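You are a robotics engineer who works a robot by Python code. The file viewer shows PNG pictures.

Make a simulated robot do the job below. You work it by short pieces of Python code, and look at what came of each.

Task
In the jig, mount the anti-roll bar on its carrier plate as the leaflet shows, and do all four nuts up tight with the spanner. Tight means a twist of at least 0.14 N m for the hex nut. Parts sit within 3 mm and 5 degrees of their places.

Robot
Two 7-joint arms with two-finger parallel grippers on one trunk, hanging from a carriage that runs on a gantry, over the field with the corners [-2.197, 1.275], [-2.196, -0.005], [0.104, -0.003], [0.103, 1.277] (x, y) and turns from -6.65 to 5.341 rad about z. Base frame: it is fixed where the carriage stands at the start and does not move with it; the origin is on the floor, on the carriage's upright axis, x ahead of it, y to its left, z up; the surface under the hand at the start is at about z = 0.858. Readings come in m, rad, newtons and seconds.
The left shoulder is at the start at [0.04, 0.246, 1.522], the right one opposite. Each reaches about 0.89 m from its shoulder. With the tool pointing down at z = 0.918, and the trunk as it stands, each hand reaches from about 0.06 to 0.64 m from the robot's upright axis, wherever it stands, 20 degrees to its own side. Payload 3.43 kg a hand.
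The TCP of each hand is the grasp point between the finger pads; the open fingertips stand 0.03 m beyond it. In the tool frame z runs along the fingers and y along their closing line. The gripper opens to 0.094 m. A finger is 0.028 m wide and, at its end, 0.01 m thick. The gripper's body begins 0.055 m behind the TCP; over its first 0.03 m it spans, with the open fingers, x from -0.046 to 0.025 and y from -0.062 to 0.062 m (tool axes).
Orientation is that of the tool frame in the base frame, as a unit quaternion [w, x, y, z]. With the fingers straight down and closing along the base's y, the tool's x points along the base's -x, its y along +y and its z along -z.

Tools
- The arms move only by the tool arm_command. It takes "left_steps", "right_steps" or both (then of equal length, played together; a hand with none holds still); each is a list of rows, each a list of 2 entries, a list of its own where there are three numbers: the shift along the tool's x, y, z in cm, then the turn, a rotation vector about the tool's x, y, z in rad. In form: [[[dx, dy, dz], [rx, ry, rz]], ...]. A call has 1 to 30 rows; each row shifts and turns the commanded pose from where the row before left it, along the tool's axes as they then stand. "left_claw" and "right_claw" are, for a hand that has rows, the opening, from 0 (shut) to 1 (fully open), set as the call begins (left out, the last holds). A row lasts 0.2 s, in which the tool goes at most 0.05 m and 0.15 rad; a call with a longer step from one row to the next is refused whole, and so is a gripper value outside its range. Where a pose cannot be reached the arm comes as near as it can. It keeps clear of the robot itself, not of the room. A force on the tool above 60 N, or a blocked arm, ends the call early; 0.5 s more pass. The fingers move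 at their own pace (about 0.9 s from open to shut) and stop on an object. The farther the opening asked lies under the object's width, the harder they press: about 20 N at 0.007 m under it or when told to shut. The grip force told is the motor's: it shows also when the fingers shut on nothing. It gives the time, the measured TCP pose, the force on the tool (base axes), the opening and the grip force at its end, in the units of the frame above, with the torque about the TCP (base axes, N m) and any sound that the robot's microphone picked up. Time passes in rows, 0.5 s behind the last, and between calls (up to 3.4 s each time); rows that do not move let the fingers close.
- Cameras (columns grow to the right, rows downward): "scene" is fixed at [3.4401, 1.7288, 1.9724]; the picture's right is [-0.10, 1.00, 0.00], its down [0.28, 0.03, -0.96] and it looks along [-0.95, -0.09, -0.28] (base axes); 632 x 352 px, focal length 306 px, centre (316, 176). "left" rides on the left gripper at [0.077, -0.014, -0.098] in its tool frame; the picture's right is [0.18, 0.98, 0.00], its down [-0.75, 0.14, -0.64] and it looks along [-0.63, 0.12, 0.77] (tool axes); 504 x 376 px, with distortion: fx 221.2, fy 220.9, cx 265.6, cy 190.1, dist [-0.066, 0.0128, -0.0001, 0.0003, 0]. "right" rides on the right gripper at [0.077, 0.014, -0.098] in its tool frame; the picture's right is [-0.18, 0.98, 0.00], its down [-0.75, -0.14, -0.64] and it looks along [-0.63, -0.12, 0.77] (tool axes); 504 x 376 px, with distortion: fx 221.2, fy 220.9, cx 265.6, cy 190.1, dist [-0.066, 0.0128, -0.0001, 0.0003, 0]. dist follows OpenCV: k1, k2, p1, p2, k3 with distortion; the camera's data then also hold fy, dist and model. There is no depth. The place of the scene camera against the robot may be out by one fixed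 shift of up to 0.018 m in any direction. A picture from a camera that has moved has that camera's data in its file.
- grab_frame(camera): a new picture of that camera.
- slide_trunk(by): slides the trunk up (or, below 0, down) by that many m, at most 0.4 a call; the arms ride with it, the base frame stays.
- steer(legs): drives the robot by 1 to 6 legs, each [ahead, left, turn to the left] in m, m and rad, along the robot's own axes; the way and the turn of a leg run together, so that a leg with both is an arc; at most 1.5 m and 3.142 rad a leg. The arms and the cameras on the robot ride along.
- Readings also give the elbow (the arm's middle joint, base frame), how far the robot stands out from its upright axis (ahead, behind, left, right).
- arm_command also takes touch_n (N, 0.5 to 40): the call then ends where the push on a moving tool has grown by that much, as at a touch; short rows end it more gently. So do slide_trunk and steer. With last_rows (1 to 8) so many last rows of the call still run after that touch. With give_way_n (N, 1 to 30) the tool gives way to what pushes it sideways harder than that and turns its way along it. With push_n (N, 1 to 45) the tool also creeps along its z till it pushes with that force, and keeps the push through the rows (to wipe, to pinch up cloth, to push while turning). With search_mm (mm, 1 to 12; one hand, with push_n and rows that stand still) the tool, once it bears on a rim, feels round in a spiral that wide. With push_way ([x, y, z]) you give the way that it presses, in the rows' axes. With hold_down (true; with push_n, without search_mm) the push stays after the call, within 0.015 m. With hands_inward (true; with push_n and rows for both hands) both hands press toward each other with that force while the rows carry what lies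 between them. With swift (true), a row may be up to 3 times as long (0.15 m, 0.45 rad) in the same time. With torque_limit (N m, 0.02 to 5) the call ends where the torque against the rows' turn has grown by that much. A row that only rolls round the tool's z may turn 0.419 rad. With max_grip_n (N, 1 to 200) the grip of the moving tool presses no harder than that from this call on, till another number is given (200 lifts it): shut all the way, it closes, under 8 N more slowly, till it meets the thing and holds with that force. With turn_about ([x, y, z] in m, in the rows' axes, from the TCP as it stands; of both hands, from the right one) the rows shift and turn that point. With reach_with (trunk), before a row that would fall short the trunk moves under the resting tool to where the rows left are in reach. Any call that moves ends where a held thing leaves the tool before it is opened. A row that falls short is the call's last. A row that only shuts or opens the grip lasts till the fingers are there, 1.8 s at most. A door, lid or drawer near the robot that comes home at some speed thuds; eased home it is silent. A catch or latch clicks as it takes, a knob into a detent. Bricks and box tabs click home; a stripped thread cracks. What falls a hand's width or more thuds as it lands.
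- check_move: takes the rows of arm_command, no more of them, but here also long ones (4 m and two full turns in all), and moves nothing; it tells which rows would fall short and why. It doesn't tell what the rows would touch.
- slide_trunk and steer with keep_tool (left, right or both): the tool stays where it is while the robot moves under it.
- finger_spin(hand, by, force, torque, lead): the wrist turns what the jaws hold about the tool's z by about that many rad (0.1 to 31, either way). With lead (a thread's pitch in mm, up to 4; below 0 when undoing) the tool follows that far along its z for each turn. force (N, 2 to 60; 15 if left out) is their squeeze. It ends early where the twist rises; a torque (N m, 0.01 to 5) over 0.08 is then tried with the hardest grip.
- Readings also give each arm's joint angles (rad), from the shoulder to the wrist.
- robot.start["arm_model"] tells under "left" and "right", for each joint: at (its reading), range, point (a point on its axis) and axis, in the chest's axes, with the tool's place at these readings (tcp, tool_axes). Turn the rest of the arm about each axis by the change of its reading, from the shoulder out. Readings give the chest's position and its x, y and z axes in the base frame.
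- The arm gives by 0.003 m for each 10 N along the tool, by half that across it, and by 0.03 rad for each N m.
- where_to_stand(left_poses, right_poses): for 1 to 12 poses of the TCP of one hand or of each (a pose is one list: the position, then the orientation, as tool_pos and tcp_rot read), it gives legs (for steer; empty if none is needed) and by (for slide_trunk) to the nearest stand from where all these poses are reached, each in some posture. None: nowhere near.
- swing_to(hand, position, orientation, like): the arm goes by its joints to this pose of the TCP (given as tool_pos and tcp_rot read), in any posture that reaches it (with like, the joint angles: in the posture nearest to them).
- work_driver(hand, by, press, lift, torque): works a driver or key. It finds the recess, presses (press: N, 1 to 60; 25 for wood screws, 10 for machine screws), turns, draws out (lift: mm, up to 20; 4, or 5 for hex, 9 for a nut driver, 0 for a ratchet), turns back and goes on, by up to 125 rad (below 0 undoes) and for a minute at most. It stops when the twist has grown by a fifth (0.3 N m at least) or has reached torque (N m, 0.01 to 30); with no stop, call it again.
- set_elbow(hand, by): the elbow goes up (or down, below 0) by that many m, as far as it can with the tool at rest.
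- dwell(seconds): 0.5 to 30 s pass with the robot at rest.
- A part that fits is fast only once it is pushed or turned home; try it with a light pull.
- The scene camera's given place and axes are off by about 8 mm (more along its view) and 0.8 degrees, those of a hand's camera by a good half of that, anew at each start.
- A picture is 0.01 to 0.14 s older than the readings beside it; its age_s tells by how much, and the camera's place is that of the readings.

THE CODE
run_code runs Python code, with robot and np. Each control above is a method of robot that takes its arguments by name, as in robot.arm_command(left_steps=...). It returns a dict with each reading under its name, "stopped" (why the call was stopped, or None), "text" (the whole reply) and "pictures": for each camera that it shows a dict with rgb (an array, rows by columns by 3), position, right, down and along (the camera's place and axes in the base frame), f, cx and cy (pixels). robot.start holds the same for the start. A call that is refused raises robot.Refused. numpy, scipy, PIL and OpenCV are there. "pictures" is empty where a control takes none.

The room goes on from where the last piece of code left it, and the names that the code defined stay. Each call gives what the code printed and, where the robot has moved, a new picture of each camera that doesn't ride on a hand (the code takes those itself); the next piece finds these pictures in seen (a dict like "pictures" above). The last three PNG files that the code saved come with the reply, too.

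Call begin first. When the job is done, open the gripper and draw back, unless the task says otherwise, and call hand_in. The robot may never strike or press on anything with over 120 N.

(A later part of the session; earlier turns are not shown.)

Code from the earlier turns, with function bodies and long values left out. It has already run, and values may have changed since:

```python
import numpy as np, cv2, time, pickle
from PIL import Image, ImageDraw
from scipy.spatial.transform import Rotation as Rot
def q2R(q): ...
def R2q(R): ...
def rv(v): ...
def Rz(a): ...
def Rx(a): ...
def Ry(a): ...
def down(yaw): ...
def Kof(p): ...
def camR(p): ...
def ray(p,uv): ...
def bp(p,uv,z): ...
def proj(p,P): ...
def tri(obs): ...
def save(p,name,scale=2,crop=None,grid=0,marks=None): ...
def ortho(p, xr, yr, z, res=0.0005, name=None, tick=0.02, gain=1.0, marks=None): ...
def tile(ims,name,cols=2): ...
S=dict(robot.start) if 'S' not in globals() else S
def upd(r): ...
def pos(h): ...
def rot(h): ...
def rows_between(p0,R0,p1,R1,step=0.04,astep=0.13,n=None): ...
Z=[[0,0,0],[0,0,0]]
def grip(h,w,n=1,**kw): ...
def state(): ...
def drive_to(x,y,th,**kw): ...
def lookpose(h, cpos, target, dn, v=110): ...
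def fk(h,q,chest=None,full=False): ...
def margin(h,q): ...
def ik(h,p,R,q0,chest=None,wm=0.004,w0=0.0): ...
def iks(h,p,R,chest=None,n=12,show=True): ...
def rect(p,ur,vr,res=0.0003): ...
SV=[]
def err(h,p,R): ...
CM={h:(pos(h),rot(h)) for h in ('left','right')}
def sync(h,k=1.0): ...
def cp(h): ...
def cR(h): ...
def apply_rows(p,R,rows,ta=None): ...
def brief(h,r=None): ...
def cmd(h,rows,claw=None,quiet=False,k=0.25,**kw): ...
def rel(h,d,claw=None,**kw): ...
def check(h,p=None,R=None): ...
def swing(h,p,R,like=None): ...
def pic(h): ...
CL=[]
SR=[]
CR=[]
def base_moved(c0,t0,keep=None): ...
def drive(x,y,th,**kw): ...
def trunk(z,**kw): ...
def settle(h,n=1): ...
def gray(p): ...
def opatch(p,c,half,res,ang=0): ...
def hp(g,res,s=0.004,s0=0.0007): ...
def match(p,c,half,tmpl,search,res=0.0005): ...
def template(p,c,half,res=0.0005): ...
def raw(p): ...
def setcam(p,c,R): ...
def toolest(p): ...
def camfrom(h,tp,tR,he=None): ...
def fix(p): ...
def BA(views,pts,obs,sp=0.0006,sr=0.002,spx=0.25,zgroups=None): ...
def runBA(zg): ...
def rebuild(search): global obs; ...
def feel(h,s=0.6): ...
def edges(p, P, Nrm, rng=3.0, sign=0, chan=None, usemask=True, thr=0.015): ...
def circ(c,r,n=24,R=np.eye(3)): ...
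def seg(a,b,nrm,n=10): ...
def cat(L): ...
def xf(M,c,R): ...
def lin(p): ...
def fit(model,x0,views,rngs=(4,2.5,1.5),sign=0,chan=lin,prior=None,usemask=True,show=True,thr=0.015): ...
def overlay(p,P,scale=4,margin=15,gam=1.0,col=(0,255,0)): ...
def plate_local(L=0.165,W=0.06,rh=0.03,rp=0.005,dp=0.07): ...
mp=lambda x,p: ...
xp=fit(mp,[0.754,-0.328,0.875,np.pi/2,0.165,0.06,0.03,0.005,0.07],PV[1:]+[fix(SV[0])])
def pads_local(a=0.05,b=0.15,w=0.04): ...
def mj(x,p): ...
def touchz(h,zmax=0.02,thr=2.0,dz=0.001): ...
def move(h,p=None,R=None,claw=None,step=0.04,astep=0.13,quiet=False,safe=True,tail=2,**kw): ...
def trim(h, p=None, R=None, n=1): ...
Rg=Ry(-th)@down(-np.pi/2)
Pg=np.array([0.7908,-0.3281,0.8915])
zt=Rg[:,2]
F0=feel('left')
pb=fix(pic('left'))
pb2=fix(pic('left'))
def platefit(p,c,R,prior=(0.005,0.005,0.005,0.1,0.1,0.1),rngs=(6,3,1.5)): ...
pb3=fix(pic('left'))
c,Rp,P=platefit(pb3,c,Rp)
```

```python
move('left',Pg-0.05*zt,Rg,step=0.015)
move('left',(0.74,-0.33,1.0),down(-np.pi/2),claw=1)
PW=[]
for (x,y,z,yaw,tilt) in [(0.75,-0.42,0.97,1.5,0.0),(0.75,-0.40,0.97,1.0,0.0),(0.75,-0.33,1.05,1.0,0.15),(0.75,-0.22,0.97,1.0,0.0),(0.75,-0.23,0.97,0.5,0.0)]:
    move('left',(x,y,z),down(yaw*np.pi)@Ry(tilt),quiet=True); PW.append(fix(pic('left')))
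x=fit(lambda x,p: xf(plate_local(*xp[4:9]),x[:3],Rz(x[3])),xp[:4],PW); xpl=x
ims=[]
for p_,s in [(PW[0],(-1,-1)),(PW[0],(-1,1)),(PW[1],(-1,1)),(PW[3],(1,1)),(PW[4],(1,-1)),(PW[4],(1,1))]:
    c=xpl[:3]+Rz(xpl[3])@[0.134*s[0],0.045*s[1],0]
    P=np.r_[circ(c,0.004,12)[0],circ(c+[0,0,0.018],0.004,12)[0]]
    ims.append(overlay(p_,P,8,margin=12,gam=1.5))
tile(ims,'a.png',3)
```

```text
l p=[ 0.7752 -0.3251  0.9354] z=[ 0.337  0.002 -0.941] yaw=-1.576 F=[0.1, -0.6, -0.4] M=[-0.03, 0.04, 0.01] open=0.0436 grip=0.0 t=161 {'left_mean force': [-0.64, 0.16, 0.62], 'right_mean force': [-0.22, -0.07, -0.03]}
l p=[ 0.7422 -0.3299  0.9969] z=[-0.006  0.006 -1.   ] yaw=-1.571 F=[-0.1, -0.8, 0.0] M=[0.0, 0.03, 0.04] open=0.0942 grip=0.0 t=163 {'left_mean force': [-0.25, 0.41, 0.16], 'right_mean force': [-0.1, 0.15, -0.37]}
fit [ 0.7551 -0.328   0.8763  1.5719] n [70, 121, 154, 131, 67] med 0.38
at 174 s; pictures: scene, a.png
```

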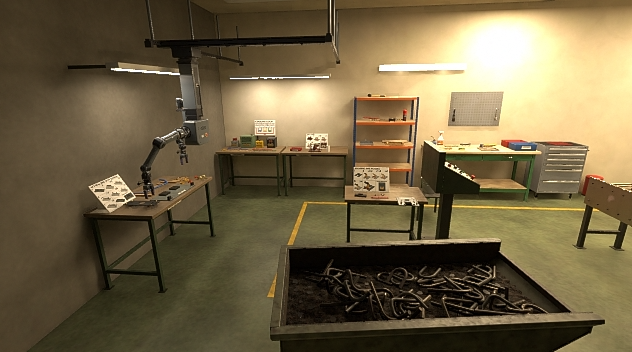

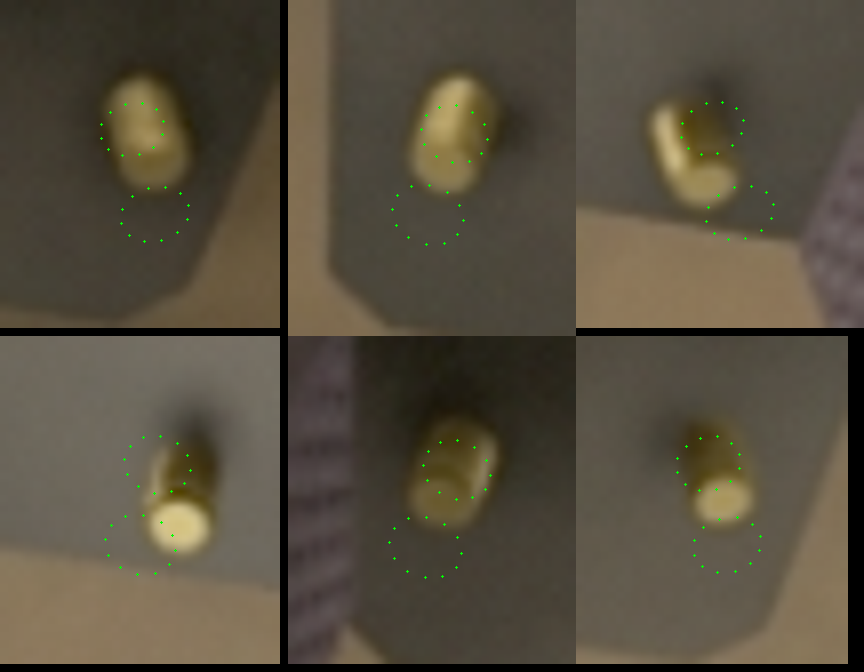

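```python
def studs_local(a,b,h,r):
    return cat([circ((sa*a,sb*b,h),r,12) for sa in (-1,1) for sb in (-1,1)])
sfit={}
for p_ in PW: sfit[p_['id']]=fit(lambda x,p: xf(plate_local(*xp[4:9]),x[:3],Rz(x[3])),xpl[:4],[p_])
ms=lambda x,p: xf(studs_local(*x),sfit[p['id']][:3],Rz(sfit[p['id']][3]))
xs_=fit(ms,[0.130,0.045,0.0145,0.0037],PW,rngs=(2,1.5),sign=-1)
ims=[]
for p_,s in [(PW[0],(-1,-1)),(PW[0],(-1,1)),(PW[1],(-1,1)),(PW[3],(1,1)),(PW[4],(1,-1)),(PW[4],(1,1))]:
    f_=sfit[p_['id']]; c=f_[:3]+Rz(f_[3])@[xs_[0]*s[0],xs_[1]*s[1],0]
    P=np.r_[circ(c,0.004,12)[0],circ(c+[0,0,xs_[2]],xs_[3],12)[0]]
    ims.append(overlay(p_,P,8,margin=12,gam=1.5))
tile(ims,'a.png',3)
def chestof(b,z): return [b[0],b[1],z,b[2]]
def hands(c,psi,phi,sx,hz=0.0,skew=0.0):
    # plate centre c (top face), psi: turn from the start lie; returns poses of both hands
    out={}
    for h,s in (('left',1),('right',-1)):
        st=np.array([0.045*s,0.130*s,0])
        a=-0.333+skew
        R=Rz(a)@Ry(-phi)@down(0 if sx[h]<0 else np.pi)
        tip=st+[0,0,hz]
        out[h]=(np.array(c)+Rz(psi)@(tip-0.03*R[:,2]),Rz(psi)@R)
    return out
for zc in (1.25,1.33,1.40):
  for phi in (0.4,0.55):
    for name,b,c,psi in (('pick',(0.103,0.0,-0.40),(0.755,-0.328,0.876),0),('place',(0.1,0.18,-1.35),(0.3536,-0.268,0.885),-np.pi/2)):
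        H=hands(c,psi,phi,{'left':1,'right':1},0.004)
        s=''
        for h in H:
            q,e=ik(h,*H[h],np.array([1.2,0.6,-1.8,1.2,-0.8,-0.2,0]),chestof(b,zc)); s+=' %s %s e=%.3f m=%.2f'%(h[0],np.round(q,2),e,margin(h,q).min())
        print(zc,phi,name,s)
```

```text
fit [ 0.7556 -0.3272  0.8765  1.57  ] n [78] med 0.13
fit [ 0.7549 -0.3279  0.8761  1.5694] n [121] med 0.19
fit [ 0.7554 -0.3275  0.8749  1.571 ] n [156] med 0.17
fit [ 0.7547 -0.3287  0.8761  1.5718] n [130] med 0.13
fit [ 0.7546 -0.328   0.876   1.5661] n [66] med 0.19
fit [0.1307 0.0442 0.014  0.0031] n [18, 32, 33, 31, 23] med 0.16
1.25 0.4 pick  l [ 1.4   0.1  -1.54  0.74 -1.13 -0.37 -0.96] e=0.000 m=0.34 r [ 1.42  0.3  -1.6   0.8  -1.05 -0.21 -1.19] e=0.000 m=0.42
1.25 0.4 place  l [ 1.43  0.97 -1.65  1.73 -0.99 -0.18 -1.43] e=0.000 m=0.47 r [ 1.87 -0.25 -2.12  1.73 -1.24 -0.05  0.92] e=0.000 m=0.15
1.25 0.55 pick  l [ 1.16  0.22 -1.15  0.99 -1.03 -0.82 -1.17] e=0.000 m=0.43 r [ 1.27  0.44 -1.38  1.04 -0.95 -0.49 -1.27] e=0.000 m=0.52
1.25 0.55 place  l [ 1.19  1.08 -1.42  1.81 -0.87 -0.26 -1.55] e=0.000 m=0.60 r [ 1.87 -0.37 -2.16  1.71 -1.32 -0.1   1.03] e=0.000 m=0.03
1.33 0.4 pick  l [ 1.06  0.05 -0.92  0.62 -0.85 -0.85 -1.59] e=0.000 m=0.45 r [ 1.21  0.21 -1.31  0.57 -0.93 -0.39 -1.52] e=0.000 m=0.53
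1.33 0.4 place  l [ 1.16  0.92 -1.5   1.6  -0.9  -0.27 -1.6 ] e=0.000 m=0.57 r [ 1.59 -0.24 -2.14  1.57 -1.28 -0.26  0.83] e=0.000 m=0.16
1.33 0.55 pick  l [ 1.02  0.17 -1.12  0.88 -0.75 -0.83 -1.44] e=0.000 m=0.57 r [ 1.09  0.37 -1.25  0.89 -0.77 -0.54 -1.52] e=0.000 m=0.70
1.33 0.55 place  l [ 0.99  1.01 -1.37  1.68 -0.72 -0.3  -1.71] e=0.000 m=0.75 r [ 1.58 -0.35 -2.2   1.53 -1.38 -0.32  0.94] e=0.000 m=0.05
1.4 0.4 pick  l [ 1.23 -0.22 -2.57  0.26 -0.62  0.34 -0.45] e=0.003 m=0.00 r [ 1.25 -0.02 -2.39  0.31 -0.56  0.33 -0.81] e=0.001 m=0.18
1.4 0.4 place  l [ 0.97  0.85 -1.42  1.45 -0.79 -0.3  -1.75] e=0.000 m=0.68 r [ 1.32 -0.2  -2.08  1.37 -1.32 -0.48  0.65] e=0.000 m=0.15
1.4 0.55 pick  l [ 0.97  0.08 -1.18  0.64 -0.54 -0.7  -1.59] e=0.000 m=0.48 r [ 1.03  0.25 -1.3   0.64 -0.6  -0.42 -1.64] e=0.000 m=0.60
1.4 0.55 place  l [ 0.83  0.92 -1.33  1.52 -0.59 -0.29 -1.86] e=0.000 m=0.88 r [ 0.51  0.1  -1.31  1.53 -0.16 -1.71 -1.2 ] e=0.000 m=0.29
at 174 s; pictures: a.png
```

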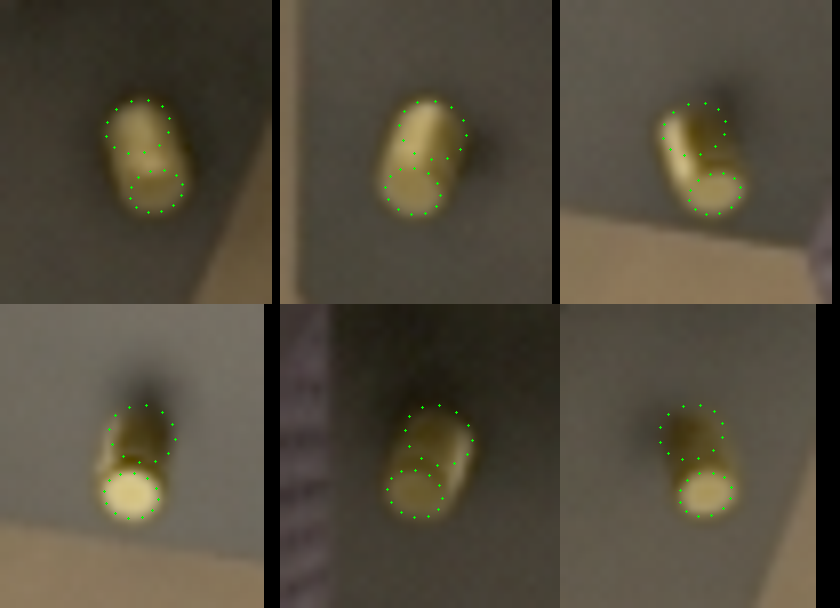

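```python
def toolcam(p):
    q=dict(p); c,R=camfrom(p['cam'],np.zeros(3),np.eye(3)); q['position']=c; q['right'],q['down'],q['along']=R.T; return q
def padview(p,side,res=0.0001):
    q=toolcam(p); xs=np.arange(-0.025,0.025,res); zs=np.arange(-0.025,0.04,res); X,Zz=np.meshgrid(xs,zs)
    uv=proj(q,np.c_[X.ravel(),np.full(X.size,side*p['open']/2),Zz.ravel()]).astype(np.float32)
    o=cv2.remap(p['rgb'],uv[:,0].reshape(X.shape),uv[:,1].reshape(X.shape),cv2.INTER_CUBIC); o=(255*(o/255.)**(1/1.8)).astype(np.uint8)
    im=Image.fromarray(o); d=ImageDraw.Draw(im)
    for x in np.arange(-0.02,0.021,0.01):
        for z in np.arange(-0.02,0.041,0.01):
            u=(x+0.025)/res; v=(z+0.025)/res; d.line([u-3,v,u+3,v],fill=(0,255,255)); d.line([u,v-3,u,v+3],fill=(0,255,255)); d.text((u+3,v+2),'%d,%d'%(round(x*1000),round(z*1000)),fill=(0,255,255))
    return im
tile([padview(PW[1],1),padview(SR[2],-1),padview(PW[1],-1)],'a.png',3)
```

```text
at 174 s; pictures: a.png
```

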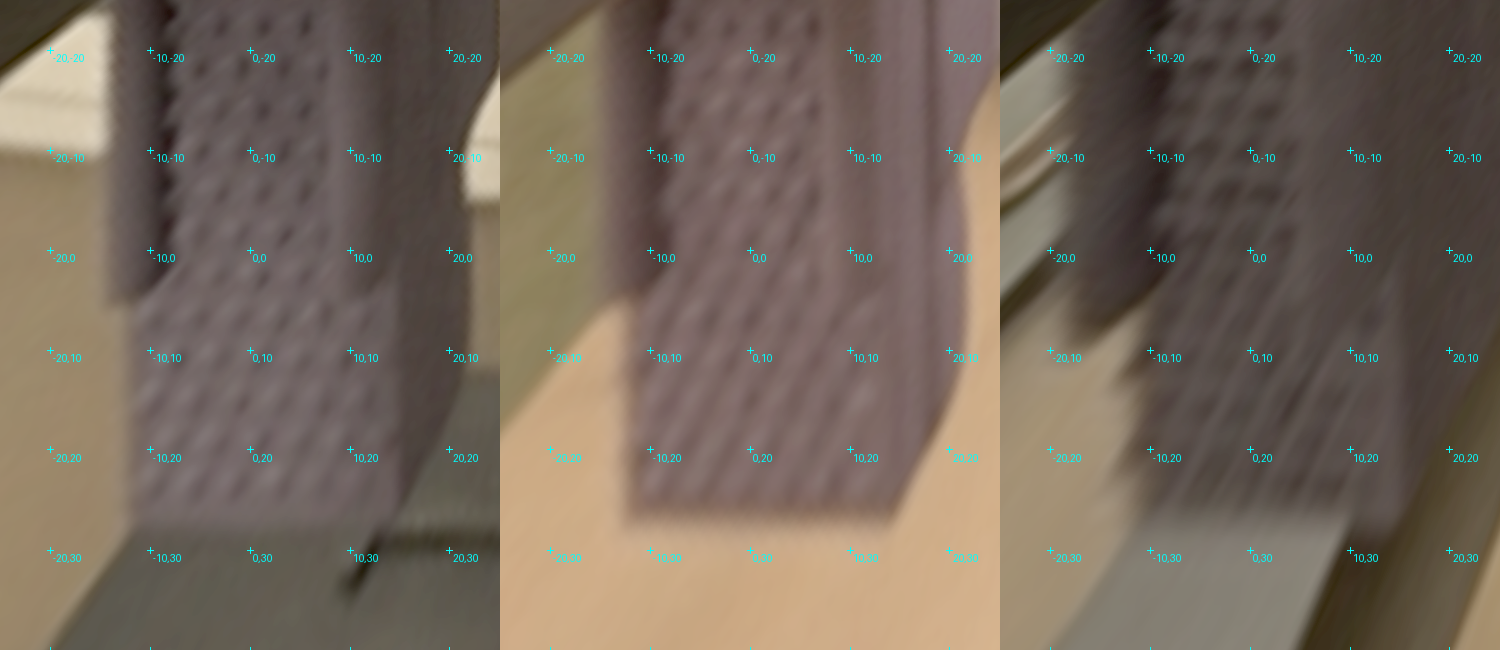

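```python
def hands(c,psi,phi=0.45,clear=0.0012,lift=0.0):
    out={}
    for h,s in (('left',1),('right',-1)):
        st=np.array([0.044*s,0.130*s,0]); A=Rz(-0.326)
        R=A@Ry(-phi)@down(np.pi)
        corner=st+A@[-0.004,0,clear+lift]
        tcp=corner+0.014*R[:,0]-0.03*R[:,2]
        out[h]=(np.array(c)+Rz(psi)@tcp,Rz(psi)@R)
    return out
for b in [(0.1,0.18,-1.1),(0.1,0.24,-1.1),(0.1,0.24,-0.95),(0.1,0.28,-1.15),(0.1,0.28,-1.3)]:
    H=hands((0.3536,-0.268,0.885),-np.pi/2); s=''
    for h in H:
        q,e=ik(h,*H[h],np.array([1.2,0.6,-1.8,1.2,-0.8,-0.2,0]),chestof(b,1.33)); s+=' %s %s e=%.3f m=%.2f'%(h[0],np.round(q,2),e,margin(h,q).min())
    print(b,s)
move('left',(0.45,-0.42,1.15),down(np.pi/2))
move('right',(-0.1,-0.42,1.15),down(np.pi/2))
drive(0.103,0.0,-0.40); state()
```

```text
(0.1, 0.18, -1.1)  l [ 1.24  0.55 -1.57  1.34 -0.87 -0.19 -1.7 ] e=0.000 m=0.59 r [ 1.69 -0.08 -2.27  1.79 -1.25 -0.24  1.1 ] e=0.000 m=0.21
(0.1, 0.24, -1.1)  l [ 1.28  0.35 -1.6   1.02 -0.87 -0.08 -1.77] e=0.000 m=0.60 r [ 1.66  0.03 -2.25  1.67 -1.24 -0.27  0.88] e=0.000 m=0.23
(0.1, 0.24, -0.95)  l [ 1.32  0.05 -1.69  0.71 -0.86  0.06 -1.85] e=0.000 m=0.45 r [ 1.69  0.18 -2.31  1.81 -1.23 -0.29  1.01] e=0.000 m=0.24
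(0.1, 0.28, -1.15)  l [ 1.3   0.28 -1.62  0.82 -0.86 -0.   -1.81] e=0.000 m=0.60 r [ 1.61  0.05 -2.19  1.52 -1.24 -0.29  0.69] e=0.000 m=0.23
(0.1, 0.28, -1.3)  l [ 1.25  0.57 -1.55  1.09 -0.86 -0.11 -1.73] e=0.000 m=0.60 r [ 1.55 -0.09 -2.11  1.35 -1.26 -0.31  0.52] e=0.000 m=0.20
l p=[ 0.4493 -0.4201  1.1483] z=[-0.001  0.001 -1.   ] yaw=1.572 F=[-0.5, 0.4, 0.1] M=[0.0, -0.03, -0.03] open=0.0942 grip=0.1 t=176 {'left_mean force': [-0.31, -0.21, 0.32], 'right_mean force': [0.14, 0.06, 0.02]}
r p=[-0.0992 -0.4221  1.1513] z=[ 0.003 -0.003 -1.   ] yaw=1.568 F=[-0.7, 0.6, 0.3] M=[-0.01, -0.01, 0.0] open=0.0939 grip=0.0 t=178 {'left_mean force': [-0.03, -0.25, 0.27], 'right_mean force': [0.02, -0.4, 0.51]}
base [0.1016, 0.0003, -0.424]
l p=[0.6277 0.1483 1.1473] z=[-0.003 -0.004 -1.   ] yaw=2.727 F=[-0.1, -0.5, 0.1] M=[0.0, 0.03, 0.0] open=0.0942 grip=0.0 t=181
   joints [1.473, 1.093, -1.817, 1.88, -1.265, -0.138, -0.794] elbow [0.5222, 0.3964, 1.502]
r p=[ 0.4077 -0.3537  1.1499] z=[ 0.004 -0.001 -1.   ] yaw=2.719 F=[-0.1, -0.5, -0.8] M=[0.04, 0.02, 0.01] open=0.0939 grip=0.1 t=181
   joints [1.695, 0.658, -2.11, 1.934, -1.1, -0.07, -0.337] elbow [0.2198, -0.5241, 1.5471]
   base [0.1016, 0.0003, -0.424] chest [0.1017, 0.0007, 1.5285] out [0.529, 0.094, 0.609, 0.511]
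at 181 s; pictures: scene
```

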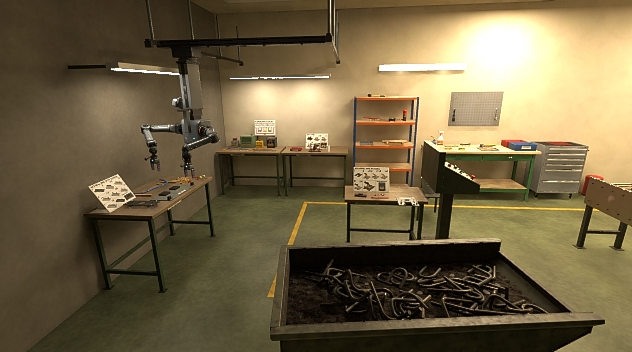

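```python
PC0=np.array([0.755,-0.328,0.8755])
H=hands(PC0,0)
move('left',(0.70,-0.05,1.2),H['left'][1]); move('right',(0.58,-0.36,1.2),H['right'][1])
trunk(1.33); state()
for h in ('left','right'):
    move(h,H[h][0]+[0,0,0.05],H[h][1],claw=0.03/0.094)
state()
for h in H: check(h,*H[h])
pa=fix(pic('left')); pb=fix(pic('right'))
tile([save(pa,None,1),save(pb,None,1)],'a.png')
```

```text
l p=[ 0.7011 -0.0496  1.1995] z=[ 0.41  -0.138 -0.901] yaw=2.818 F=[0.0, -0.6, -0.3] M=[-0.02, -0.03, -0.02] open=0.0942 grip=0.1 t=182 {'left_mean force': [0.44, -0.23, 0.02], 'right_mean force': [0.19, 0.02, 0.05]}
r p=[ 0.5841 -0.3612  1.2025] z=[ 0.414 -0.137 -0.9  ] yaw=2.817 F=[-0.4, -0.8, 0.5] M=[-0.07, 0.0, 0.01] open=0.0939 grip=0.1 t=184 {'left_mean force': [-0.23, -0.09, 0.1], 'right_mean force': [0.11, -0.19, 0.44]}
chest [0.1011, 0.0026, 1.3306]
l p=[ 0.7019 -0.0488  1.0105] z=[ 0.41  -0.138 -0.901] yaw=2.818 F=[0.0, -0.8, 0.8] M=[0.03, 0.03, 0.01] open=0.0942 grip=0.1 t=187
   joints [1.51, 0.682, -1.716, 1.737, -1.194, -0.48, -0.482] elbow [0.5735, 0.2665, 1.3098]
r p=[ 0.5829 -0.3621  1.0128] z=[ 0.414 -0.137 -0.9  ] yaw=2.817 F=[0.6, 0.1, 0.8] M=[0.0, 0.02, 0.01] open=0.0939 grip=0.0 t=187
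   joints [1.749, 0.475, -2.066, 1.667, -0.929, -0.276, -0.508] elbow [0.268, -0.4834, 1.3689]
   base [0.1016, 0.0003, -0.422] chest [0.1011, 0.0026, 1.3306] out [0.634, 0.094, 0.509, 0.457]
l p=[ 0.7952 -0.1989  0.9603] z=[ 0.411 -0.141 -0.901] yaw=2.808 F=[-0.6, -0.3, -0.5] M=[0.06, -0.02, 0.0] open=0.0297 grip=0.2 t=189 {'left_mean force': [0.48, -0.78, -0.64], 'right_mean force': [0.26, -0.14, -0.28]}
r p=[ 0.7049 -0.4579  0.9594] z=[ 0.412 -0.14  -0.9  ] yaw=2.819 F=[0.1, 0.0, -0.4] M=[0.05, 0.0, 0.03] open=0.0298 grip=0.2 t=190 {'left_mean force': [-0.12, 0.01, 0.1], 'right_mean force': [0.23, -0.22, -0.3]}
l p=[ 0.7956 -0.1984  0.9602] z=[ 0.411 -0.141 -0.901] yaw=2.808 F=[0.1, 1.0, 0.0] M=[-0.04, 0.01, 0.01] open=0.0297 grip=0.2 t=190
   joints [1.415, 0.099, -1.758, 0.752, -0.99, -0.267, -0.85] elbow [0.5435, 0.078, 1.2744]
r p=[ 0.7049 -0.4579  0.9594] z=[ 0.412 -0.14  -0.9  ] yaw=2.819 F=[0.1, 0.0, -0.4] M=[0.05, 0.0, 0.03] open=0.0298 grip=0.2 t=190
   joints [1.534, 0.197, -2.124, 0.798, -0.756, 0.08, -0.895] elbow [0.325, -0.4123, 1.3048]
   base [0.1016, 0.0003, -0.422] chest [0.1012, 0.0027, 1.3305] out [0.784, 0.094, 0.327, 0.37]
every row is in reach
every row is in reach
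at 190 s; pictures: scene, a.png
```

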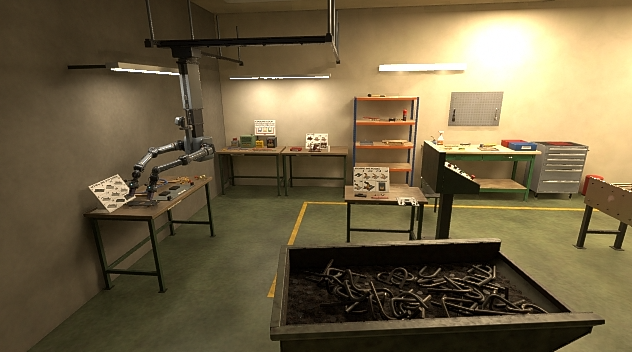

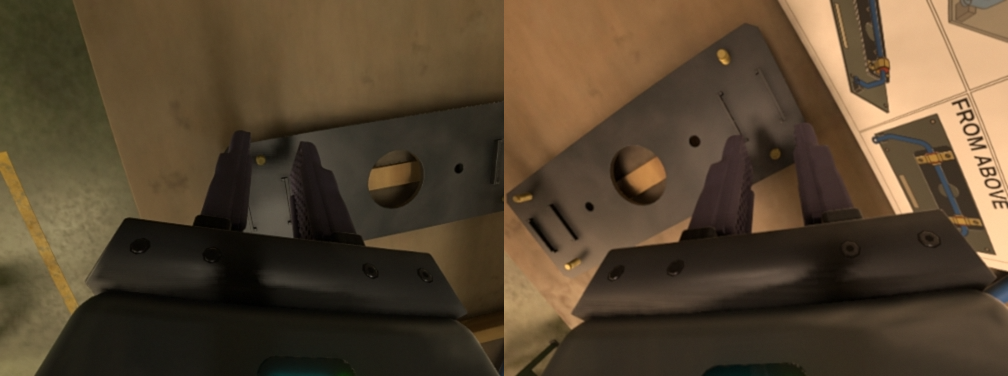

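```python
lib11=r'''
def toolcam(p):
    q=dict(p); c,R=camfrom(p['cam'],np.zeros(3),np.eye(3)); q['position']=c; q['right'],q['down'],q['along']=R.T; return q
BODY={'left':[(2,2),(501,2),(501,260),(445,246),(85,208),(63,258),(2,300)],'right':[(2,2),(501,2),(501,215),(478,204),(440,204),(106,244),(83,253),(2,300)]}
def mkmask(p):
    m=np.zeros((376,504),np.uint8); cv2.fillPoly(m,[np.array(BODY[p['cam']],np.int32)],1); q=toolcam(p); o=p['open']/2
    for s in (-1,1):
        for (x,y0,y1,z0,z1) in ((0.0155,-0.001,0.011,0.0,0.0315),(0.0175,-0.002,0.017,-0.02,0.008),(0.019,-0.002,0.022,-0.05,-0.015)):
            P=np.array([[a*x,s*(o+y),z] for a in (-1,1) for y in (y0,y1) for z in (z0,z1)])
            cv2.fillConvexPoly(m,cv2.convexHull(np.round(proj(q,P)).astype(np.int32)),0)
    p['mask']=m; return p
def shot(h): return mkmask(fix(pic(h)))
'''
exec(lib11)
for h in H: move(h,H[h][0]+[0,0,0.018],H[h][1],step=0.015,quiet=True); trim(h)
pa=shot('left'); pb=shot('right')
mpl=lambda x,p: xf(plate_local(*xp[4:9]),x[:3],Rz(x[3]))
fa=fit(mpl,xpl,[pa]); fb=fit(mpl,xpl,[pb])
ims=[]
for p_,f_ in ((pa,fa),(pb,fb)):
    q=dict(p_); q['rgb']=(p_['rgb']*(0.7+0.3*p_['mask'][...,None])).astype(np.uint8)
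    ims.append(overlay(q,np.r_[mpl(f_,p_)[0],xf(studs_local(0.13,0.044,0.014,0.0031),f_[:3],Rz(f_[3]))[0]],2,gam=1.4))
tile(ims,'a.png',1)
```

```text
trim (array([-0.6, -0.6,  0.2]), array([3.5, 1.2, 0.5]))
trim (array([ 1.4,  0.3, -0. ]), array([-1.3,  1. ,  1. ]))
fit [ 0.7537 -0.3289  0.8764  1.5724] n [84] med 0.16
fit [ 0.7552 -0.3268  0.8756  1.5703] n [114] med 0.10
at 194 s; pictures: scene, a.png
```

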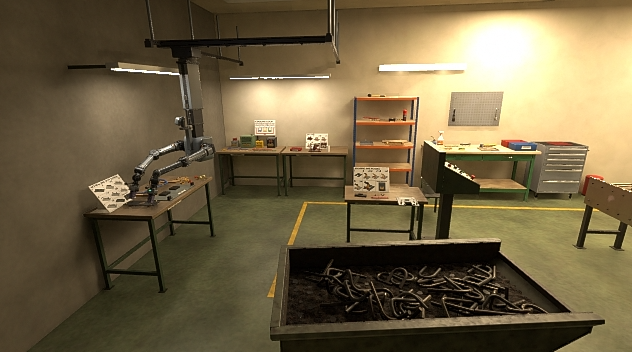

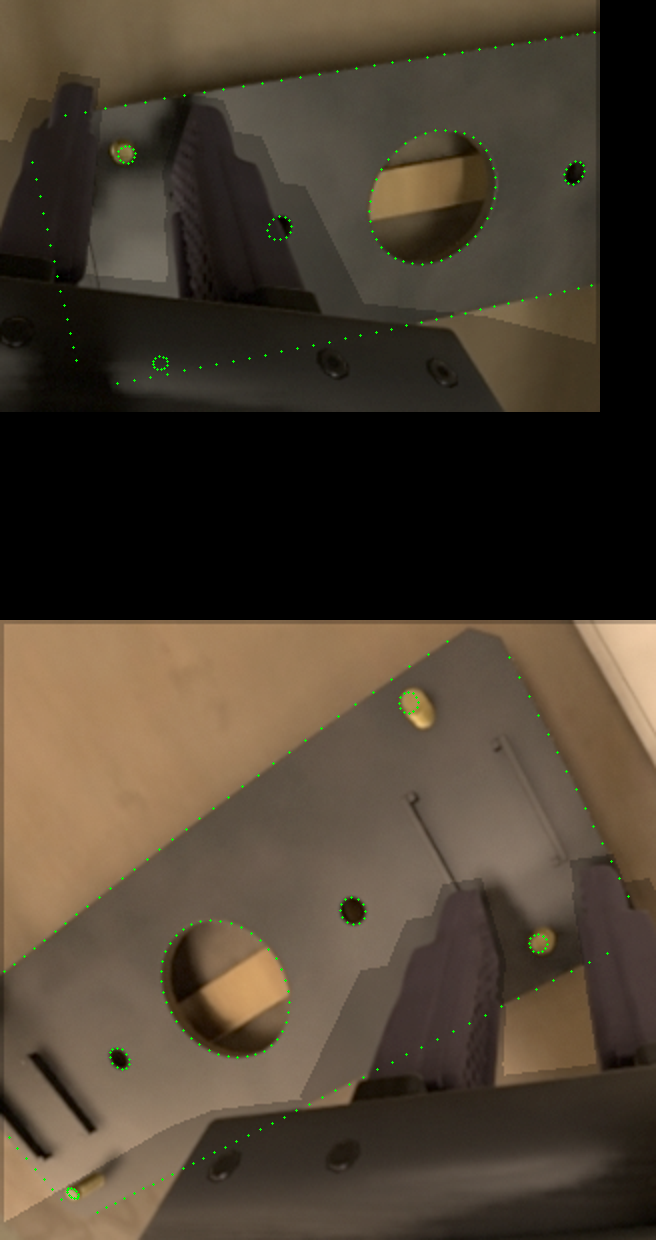

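```python
lib12=r'''
def both(rl,rr,claw=None,quiet=False,**kw):
    a=dict(left_steps=rl,right_steps=rr,**kw)
    if claw is not None: a['left_claw']=a['right_claw']=float(claw)
    r=upd(robot.arm_command(**a))
    CM['left']=apply_rows(*CM['left'],rl); CM['right']=apply_rows(*CM['right'],rr)
    if r.get('stopped'):
        print('STOP',r['stopped']); sync('left'); sync('right')
    if not quiet:
        for h in ('left','right'): print(h[0],pos(h),'dev',err(h,*CM[h])[0],'F',r.get(h+'_mean force',S[h+'_ft_force']),'M',S[h+'_moment'],'o',S[h+'_opening'],S[h+'_grip_force'])
    return r
def rigid_rows(c,d,w,n,ease=True):
    c=np.array(c,float); d=np.array(d,float); w=np.array(w,float); out={}
    s=np.linspace(0,1,n+1)
    if ease and n>3: s=0.5*s+0.5*(0.5-0.5*np.cos(np.pi*s))
    for h in ('left','right'):
        p0,R0=CM[h]; P=[(c+t*d+rv(t*w)@(p0-c),rv(t*w)@R0) for t in s]
        out[h]=[rows_between(*P[i],*P[i+1],n=1)[0] for i in range(n)]
    return out
def carry(c,d,w=(0,0,0),step=0.012,astep=0.04,tail=3,chk=True,**kw):
    n=max(1,int(np.ceil(np.linalg.norm(d)/step)),int(np.ceil(np.linalg.norm(w)/astep)))
    assert n+tail<=30,n
    o=rigid_rows(c,d,w,n)
    if chk:
        t=robot.check_move(left_steps=o['left'],right_steps=o['right'])['text']
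        if 'every row is in reach' not in t or 'short' in t: raise RuntimeError(t)
    return both(o['left']+[Z]*tail,o['right']+[Z]*tail,**kw)
'''
exec(lib12)
for h,f_ in (('left',fa),('right',fb)):
    s=1 if h=='left' else -1
    c=0.5*(PC0+f_[:3])+[0,0.0007*s,0]; c[2]=0.8757
    Ht=hands(c,0)[h]
    move(h,Ht[0]+[0,0,0.003],Ht[1],step=0.005,quiet=True); 
    z=touchz(h,0.007,1.5)
    rel(h,(0,0,0.0015),k=0)
r=both([Z]*4,[Z]*4,claw=0)
r=both([Z]*4,[Z]*4)
pa=shot('left'); pb=shot('right')
tile([save(pa,None,3,crop=(170,80,370,240)),save(pb,None,3,crop=(170,80,370,240))],'a.png')
```

```text
[[ 0.9121  0.9121  0.    ]
 [ 0.9111  0.9121  0.03  ]
 [ 0.9101  0.9102 -0.07  ]
 [ 0.9091  0.9106  2.13  ]]
l p=[ 0.795  -0.1985  0.9106] z=[ 0.413 -0.142 -0.899] yaw=2.817 F=[0.1, 0.7, 0.5] M=[0.02, -0.03, -0.02] open=0.0297 grip=0.0 t=200 {'left_mean force': [0.32, -0.03, 0.57], 'right_mean force': [-0.05, -0.14, 0.11]}
[[ 0.9114  0.9119 -0.53  ]
 [ 0.9104  0.9101 -0.45  ]
 [ 0.9094  0.9109  0.56  ]
 [ 0.9084  0.9109  4.55  ]]
r p=[ 0.706  -0.4573  0.9109] z=[ 0.413 -0.143 -0.9  ] yaw=2.808 F=[-0.7, -0.1, 2.1] M=[0.0, 0.01, -0.02] open=0.0294 grip=0.2 t=205 {'left_mean force': [-0.16, 0.25, 0.13], 'right_mean force': [-0.39, -1.19, 2.3]}
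l [ 0.7951 -0.1963  0.9101] dev [ 1.   0.3 -0.5] F [-0.45, 1.58, 0.48] M [0.08, -0.01, 0.03] o 0.0073 20.0
r [ 0.7074 -0.4554  0.9102] dev [0.5 1.7 0.3] F [-0.59, -1.2, 3.23] M [-0.01, 0.0, 0.01] o 0.0075 20.0
l [ 0.7951 -0.1964  0.9101] dev [ 1.   0.2 -0.5] F [-0.3, 2.48, 0.44] M [0.04, -0.02, 0.02] o 0.0073 19.9
r [ 0.7074 -0.4554  0.9102] dev [0.5 1.7 0.3] F [-0.67, -1.06, 3.21] M [-0.02, -0.01, 0.03] o 0.0075 19.6
at 208 s; pictures: scene, a.png
```

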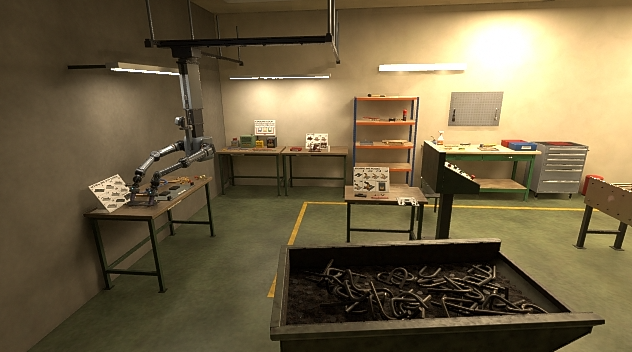

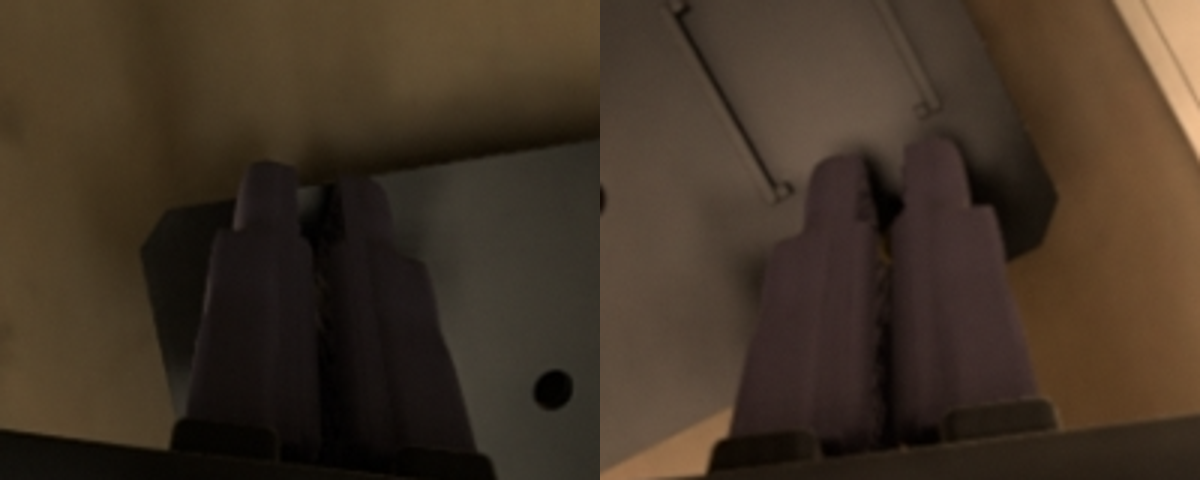

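```python
fa=fit(mpl,xpl,[pa]); fb=fit(mpl,xpl,[pb])
def inhand(p,c,R): return p['eR'].T@(c-p['ep']), p['eR'].T@R
IH={'left':inhand(pa,fa[:3],Rz(fa[3])),'right':inhand(pb,fb[:3],Rz(fb[3]))}
def plate_now(show=True):
    out=[];ps=[]
    for h in ('left','right'):
        p=shot(h); c=p['ep']+p['eR']@IH[h][0]; R=p['eR']@IH[h][1]
        m=lambda x,p: xf(plate_local(*xp[4:9]),x[:3],rv(x[3:6])@R)
        x=fit(m,np.r_[c,0,0,0],[p],rngs=(4,2.5,1.5),prior=(0.003,0.003,0.003,0.05,0.05,0.05),show=False)
        Rn=rv(x[3:6])@R; print(h,'plate',x[:3],'yaw %.4f'%np.arctan2(Rn[1,0],Rn[0,0]),'n',Rn[:,2],'slip',np.round((x[:3]-c)*1000,1),np.round(x[3:]*1000))
        out.append((x[:3],Rn)); ps.append(p)
    return out,ps
rel('right',(0,0,0.001),k=0,quiet=True)
PC=PC0.copy()
for dz in (0.004,0.006):
    carry(PC,(0,0,dz),step=0.003); PC[2]+=dz
o,ps=plate_now()
both([Z]*10,[Z]*10); o,ps=plate_now()
```

```text
fit [ 0.7547 -0.3285  0.8767  1.5718] n [79] med 0.14
fit [ 0.7557 -0.3255  0.8765  1.5694] n [102] med 0.14
l [ 0.7937 -0.1946  0.9122] dev [-0.4  2.  -2.4] F [0.85, 2.12, -6.82] M [0.09, 0.02, 0.02] o 0.0073 19.7
r [ 0.7043 -0.4556  0.9129] dev [-2.6  1.5 -2. ] F [-1.29, -1.68, -7.39] M [-0.06, 0.05, 0.06] o 0.0075 19.8
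l [ 0.7941 -0.1975  0.921 ] dev [-0.  -0.9  0.4] F [0.49, 0.61, -7.28] M [0.05, 0.02, 0.02] o 0.0073 19.6
r [ 0.7072 -0.4575  0.919 ] dev [ 0.3 -0.4 -1.9] F [-0.5, -0.73, -7.02] M [0.02, -0.01, 0.02] o 0.0075 20.2
left plate [ 0.754  -0.3299  0.8861] yaw 1.5780 n [ 0.0004 -0.0063  1.0001] slip [ 1.  -0.3 -0.4] [ 7. -3.  6.]
right plate [ 0.7546 -0.3276  0.8859] yaw 1.5787 n [ 0.0052 -0.0047  1.    ] slip [-0.5  0.  -0.1] [2. 0. 7.]
l [ 0.794  -0.1975  0.9209] dev [-0.1 -0.9  0.3] F [0.35, 0.32, -7.43] M [0.05, 0.02, 0.04] o 0.0073 20.0
r [ 0.7071 -0.4575  0.919 ] dev [ 0.2 -0.4 -1.9] F [-0.36, -0.42, -6.93] M [-0.01, 0.06, 0.01] o 0.0075 20.1
left plate [ 0.7539 -0.33    0.886 ] yaw 1.5785 n [ 0.0022 -0.0062  1.    ] slip [ 0.9 -0.3 -0.5] [ 7. -1.  6.]
right plate [ 0.7544 -0.3276  0.8858] yaw 1.5796 n [ 0.0043 -0.0046  1.    ] slip [-0.5  0.1 -0.1] [ 3. -1.  7.]
at 214 s; pictures: scene
```

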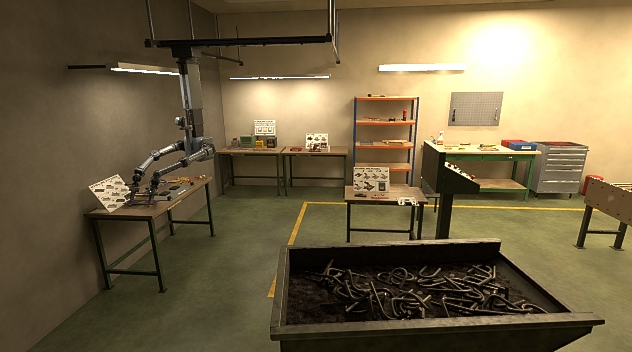

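```python
ims=[ortho(p_,(x0-0.05,x0+0.05),(-0.17,-0.07),zz,0.0004,tick=0.02,gain=1.8) for zz in (0.895,) for p_,x0 in [(SV[1],0.59),(SV[2],0.59),(CL[5],0.59),(CR[8],0.59),(SV[2],0.115),(CL[5],0.115),(CL[6],0.115),(CR[3],0.115)]]
tile(ims,'a.png',4)
carry(PC,(0,0,0.045),step=0.008); PC[2]+=0.045
```

```text
l [ 0.7931 -0.1972  0.9647] dev [-1.  -0.6 -0.9] F [0.47, 1.27, -6.86] M [0.03, 0.03, 0.04] o 0.0073 21.0
r [ 0.7058 -0.457   0.9659] dev [-1.1  0.1 -0. ] F [-0.68, -1.78, -7.69] M [-0.03, 0.06, -0.02] o 0.0075 19.6
at 216 s; pictures: scene, a.png
```

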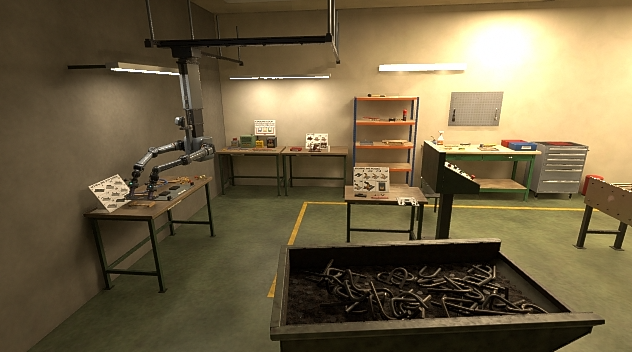

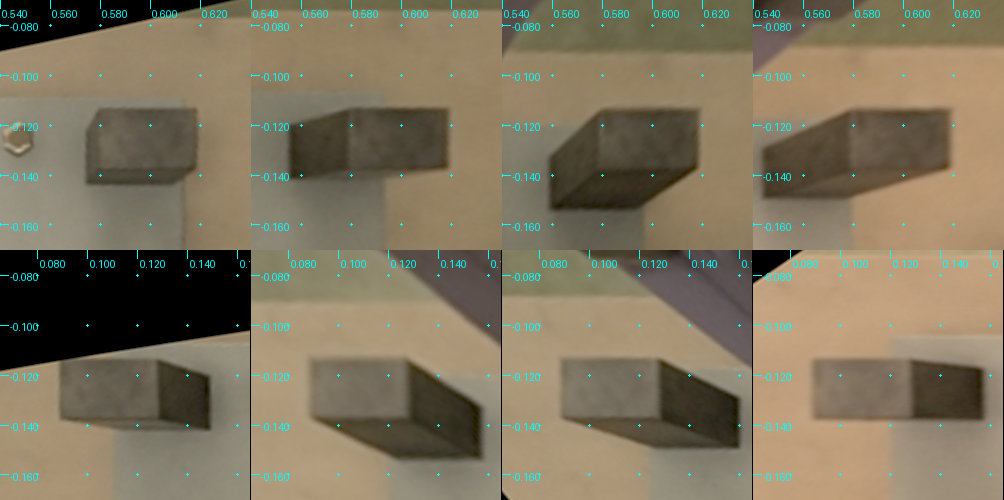

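```python
def plate_cmd():
    # plate centre and yaw from the commanded hand poses
    cs=[cp(h)+cR(h)@IH[h][0] for h in ('left','right')]
    Rs=[cR(h)@IH[h][1] for h in ('left','right')]
    return np.mean(cs,0),np.mean([np.arctan2(R[1,0],R[0,0]) for R in Rs])
c,y=plate_cmd(); print(c,y)
carry(c,np.array([0.64,-0.27,c[2]])-c,(0,0,-0.35),step=0.008,astep=0.025)
o,ps=plate_now()
print(S['left_joint angles'],S['right_joint angles'],S['chest position'])
```

```text
[ 0.7542 -0.3281  0.9318] 1.5727162581600753
l [ 0.7227 -0.1606  0.9642] dev [ 0.1 -0.4 -1.4] F [0.26, 0.09, -6.39] M [-0.04, 0.07, 0.0] o 0.0073 19.8
r [ 0.5507 -0.3747  0.9664] dev [-0.7  0.3  0.5] F [-0.46, -0.25, -7.86] M [0.01, 0.07, 0.02] o 0.0075 20.5
left plate [ 0.6385 -0.2722  0.9285] yaw 1.2199 n [-0.0433 -0.0248  0.9989] slip [ 0.  -1.  -2.3] [ 25. -42.   2.]
right plate [ 0.6399 -0.2697  0.9309] yaw 1.2203 n [0.0104 0.0001 1.0001] slip [-0.7 -0.4 -1.7] [-3.  9.  2.]
[1.438, 0.419, -1.777, 1.351, -0.92, -0.337, -0.967] [1.607, 0.45, -2.019, 1.642, -1.077, -0.442, -0.136] [0.1007, 0.0027, 1.3376]
at 220 s; pictures: scene
```

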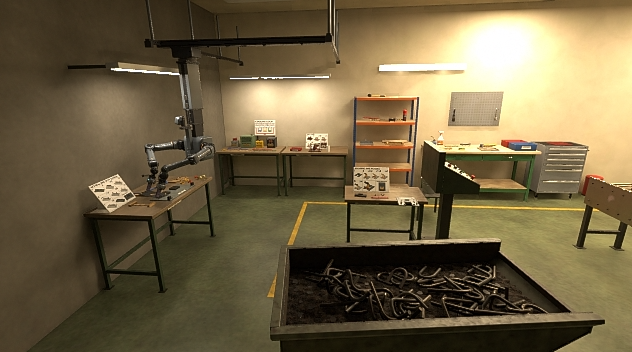

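```python
def show_plate(o,ps,name='a.png'):
    tile([overlay(p_,xf(plate_local(*xp[4:9]),*o_)[0],2,gam=1.5) for o_,p_ in zip(o,ps)],name,2)
show_plate(o,ps)
im=[Image.fromarray(np.dstack([(255*(pa_['rgb'].mean(2)/255)**0.6),(255*(p_['rgb'].mean(2)/255)**0.6),(255*(p_['rgb'].mean(2)/255)**0.6)]).astype(np.uint8)[:280]).resize((1008,560)) for pa_,p_ in ((pa,ps[0]),(pb,ps[1]))]
tile(im,'b.png',1)
```

```text
at 220 s; pictures: a.png, b.png
```

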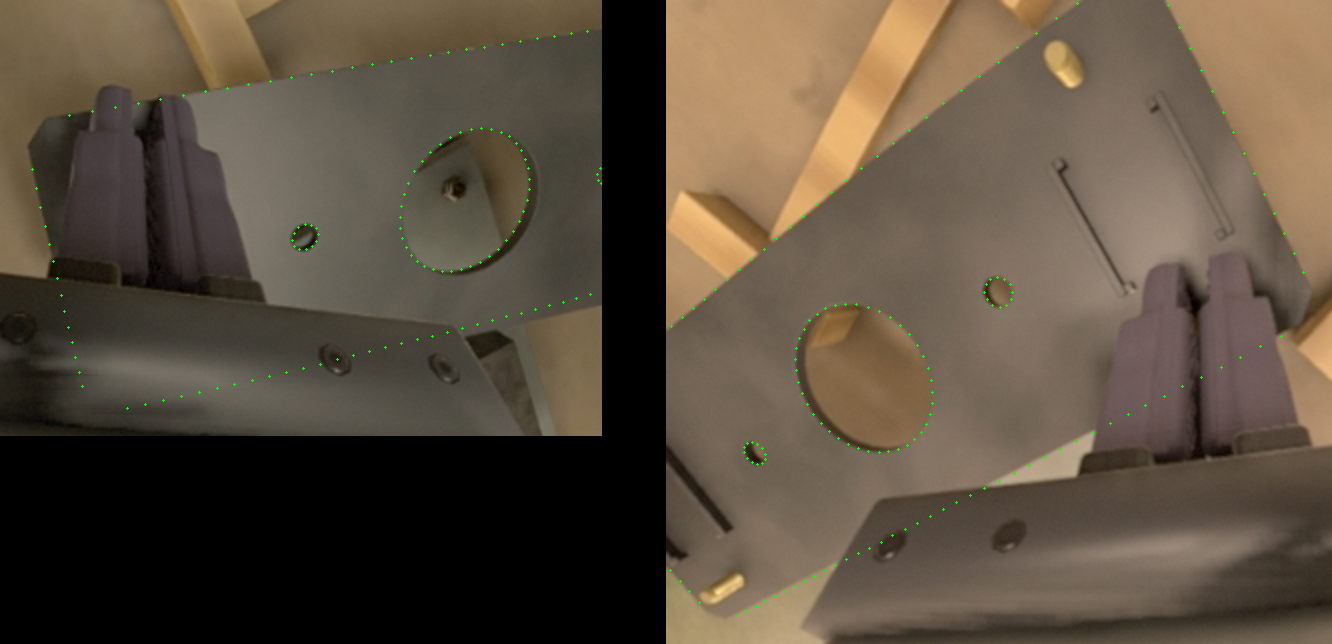

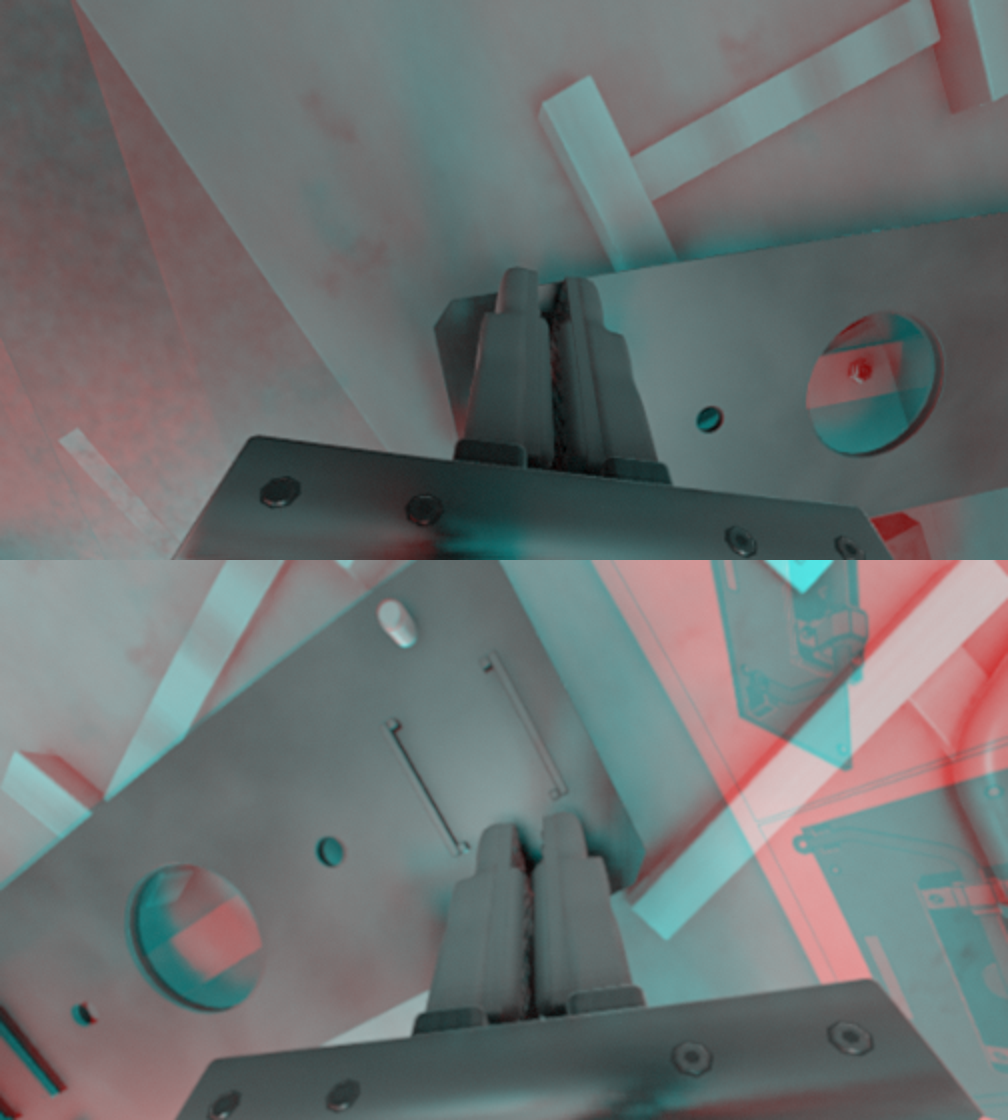

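```python
def cull(M,p):
    P,N,T=M; P=P.copy(); vis=((P-p['position'])*N).sum(1)>-0.1*np.linalg.norm(P-p['position'],axis=1)
    P[~vis]=p['position']-np.array(p['along']); return P,N,T
def plate_model():
    P,N,T=plate_local(*xp[4:9]); N=N.copy(); N[:64]*=-1; return P,N,T
PM=plate_model()
def pfit(p,c,R,rngs=(3,2,1.5),prior=(0.003,0.003,0.003,0.03,0.03,0.03)):
    P0,N0,_=xf(PM,c,R); vis=((P0-p['position'])*N0).sum(1)>-0.1*np.linalg.norm(P0-p['position'],axis=1)
    M=tuple(a[vis] for a in PM)
    x=fit(lambda x,p: xf(M,x[:3],rv(x[3:6])@R),np.r_[c,0,0,0],[p],rngs=rngs,prior=prior,show=False)
    return x[:3],rv(x[3:6])@R,x
def plate_now():
    out=[];ps=[]
    for h in ('left','right'):
        p=shot(h); c=p['ep']+p['eR']@IH[h][0]; R=p['eR']@IH[h][1]
        cn,Rn,x=pfit(p,c,R); print(h,'plate',cn,'yaw %.4f'%np.arctan2(Rn[1,0],Rn[0,0]),'n',Rn[:,2],'slip',np.round((cn-c)*1000,1),np.round(x[3:]*1000))
        out.append((cn,Rn)); ps.append(p)
    return out,ps
for h,p_,f_ in (('left',pa,fa),('right',pb,fb)):
    c,R,_=pfit(p_,f_[:3],Rz(f_[3])); print(c,R[:,2]); IH[h]=inhand(p_,c,R)
o,ps=plate_now()
def ride(ahead,left,turn):
    # base move with both hands riding: carry the commanded poses along
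    m0={h:(pos(h),rot(h)) for h in CM}; b0=np.array(S['robot x, y, heading']); A0=np.array(S['chest axes']).T; c0=np.array(S['chest position'])
    r=upd(robot.steer(legs=[[float(ahead),float(left),float(turn)]]))
    if r.get('stopped'): print('STOP',r['stopped'])
    A1=np.array(S['chest axes']).T; b1=np.array(S['robot x, y, heading'])
    dR=Rz(np.arctan2(A1[1,0],A1[0,0])-np.arctan2(A0[1,0],A0[0,0]))
    for h in CM:
        p,R=CM[h]; CM[h]=(dR@(p-np.r_[b0[:2],0])+np.r_[b1[:2],0],dR@R)
    print('base',b1)
    for h in CM: print(h[0],pos(h),'dev',err(h,*CM[h])[0],'F',S[h+'_ft_force'])
def ride_to(x,y,th):
    x0,y0,t0=S['robot x, y, heading']; dth=th-t0
    d=Rz(-t0-dth/2)@np.array([x-x0,y-y0,0]); k=1 if abs(dth)<1e-3 else (dth/2)/np.sin(dth/2)
    ride(d[0]*k,d[1]*k,dth)
ride_to(0.098,0.10,-0.72)
o,ps=plate_now()
```

```text
[ 0.7548 -0.3285  0.877 ] [-0.0057  0.0031  1.    ]
[ 0.7558 -0.3255  0.8766] [ 0.0041 -0.0057  1.    ]
left plate [ 0.6388 -0.2722  0.9316] yaw 1.2254 n [0.0116 0.0154 0.9999] slip [ 0.3 -0.9  0.5] [-10.  17.   7.]
right plate [ 0.6398 -0.2696  0.9311] yaw 1.2205 n [ 0.011  -0.0008  1.0001] slip [-0.8 -0.3 -1.6] [-9.  7. -1.]
base [ 0.1016  0.099  -0.719 ]
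l [ 0.6436 -0.2343  0.9648] dev [-4.3  2.7 -0.8] F [0.4, 0.2, -6.9]
r [ 0.4168 -0.3894  0.9673] dev [-4.4  2.5  1.4] F [-1.0, 0.6, -8.9]
left plate [ 0.5318 -0.3163  0.9315] yaw 0.9232 n [0.0076 0.0094 1.    ] slip [ 0.2 -0.6  0.7] [-3. 13.  5.]
right plate [ 0.533  -0.3156  0.9323] yaw 0.9250 n [ 0.011  -0.0093  1.    ] slip [-0.8 -0.3 -1.3] [ 0. 11. -1.]
at 222 s; pictures: scene
```

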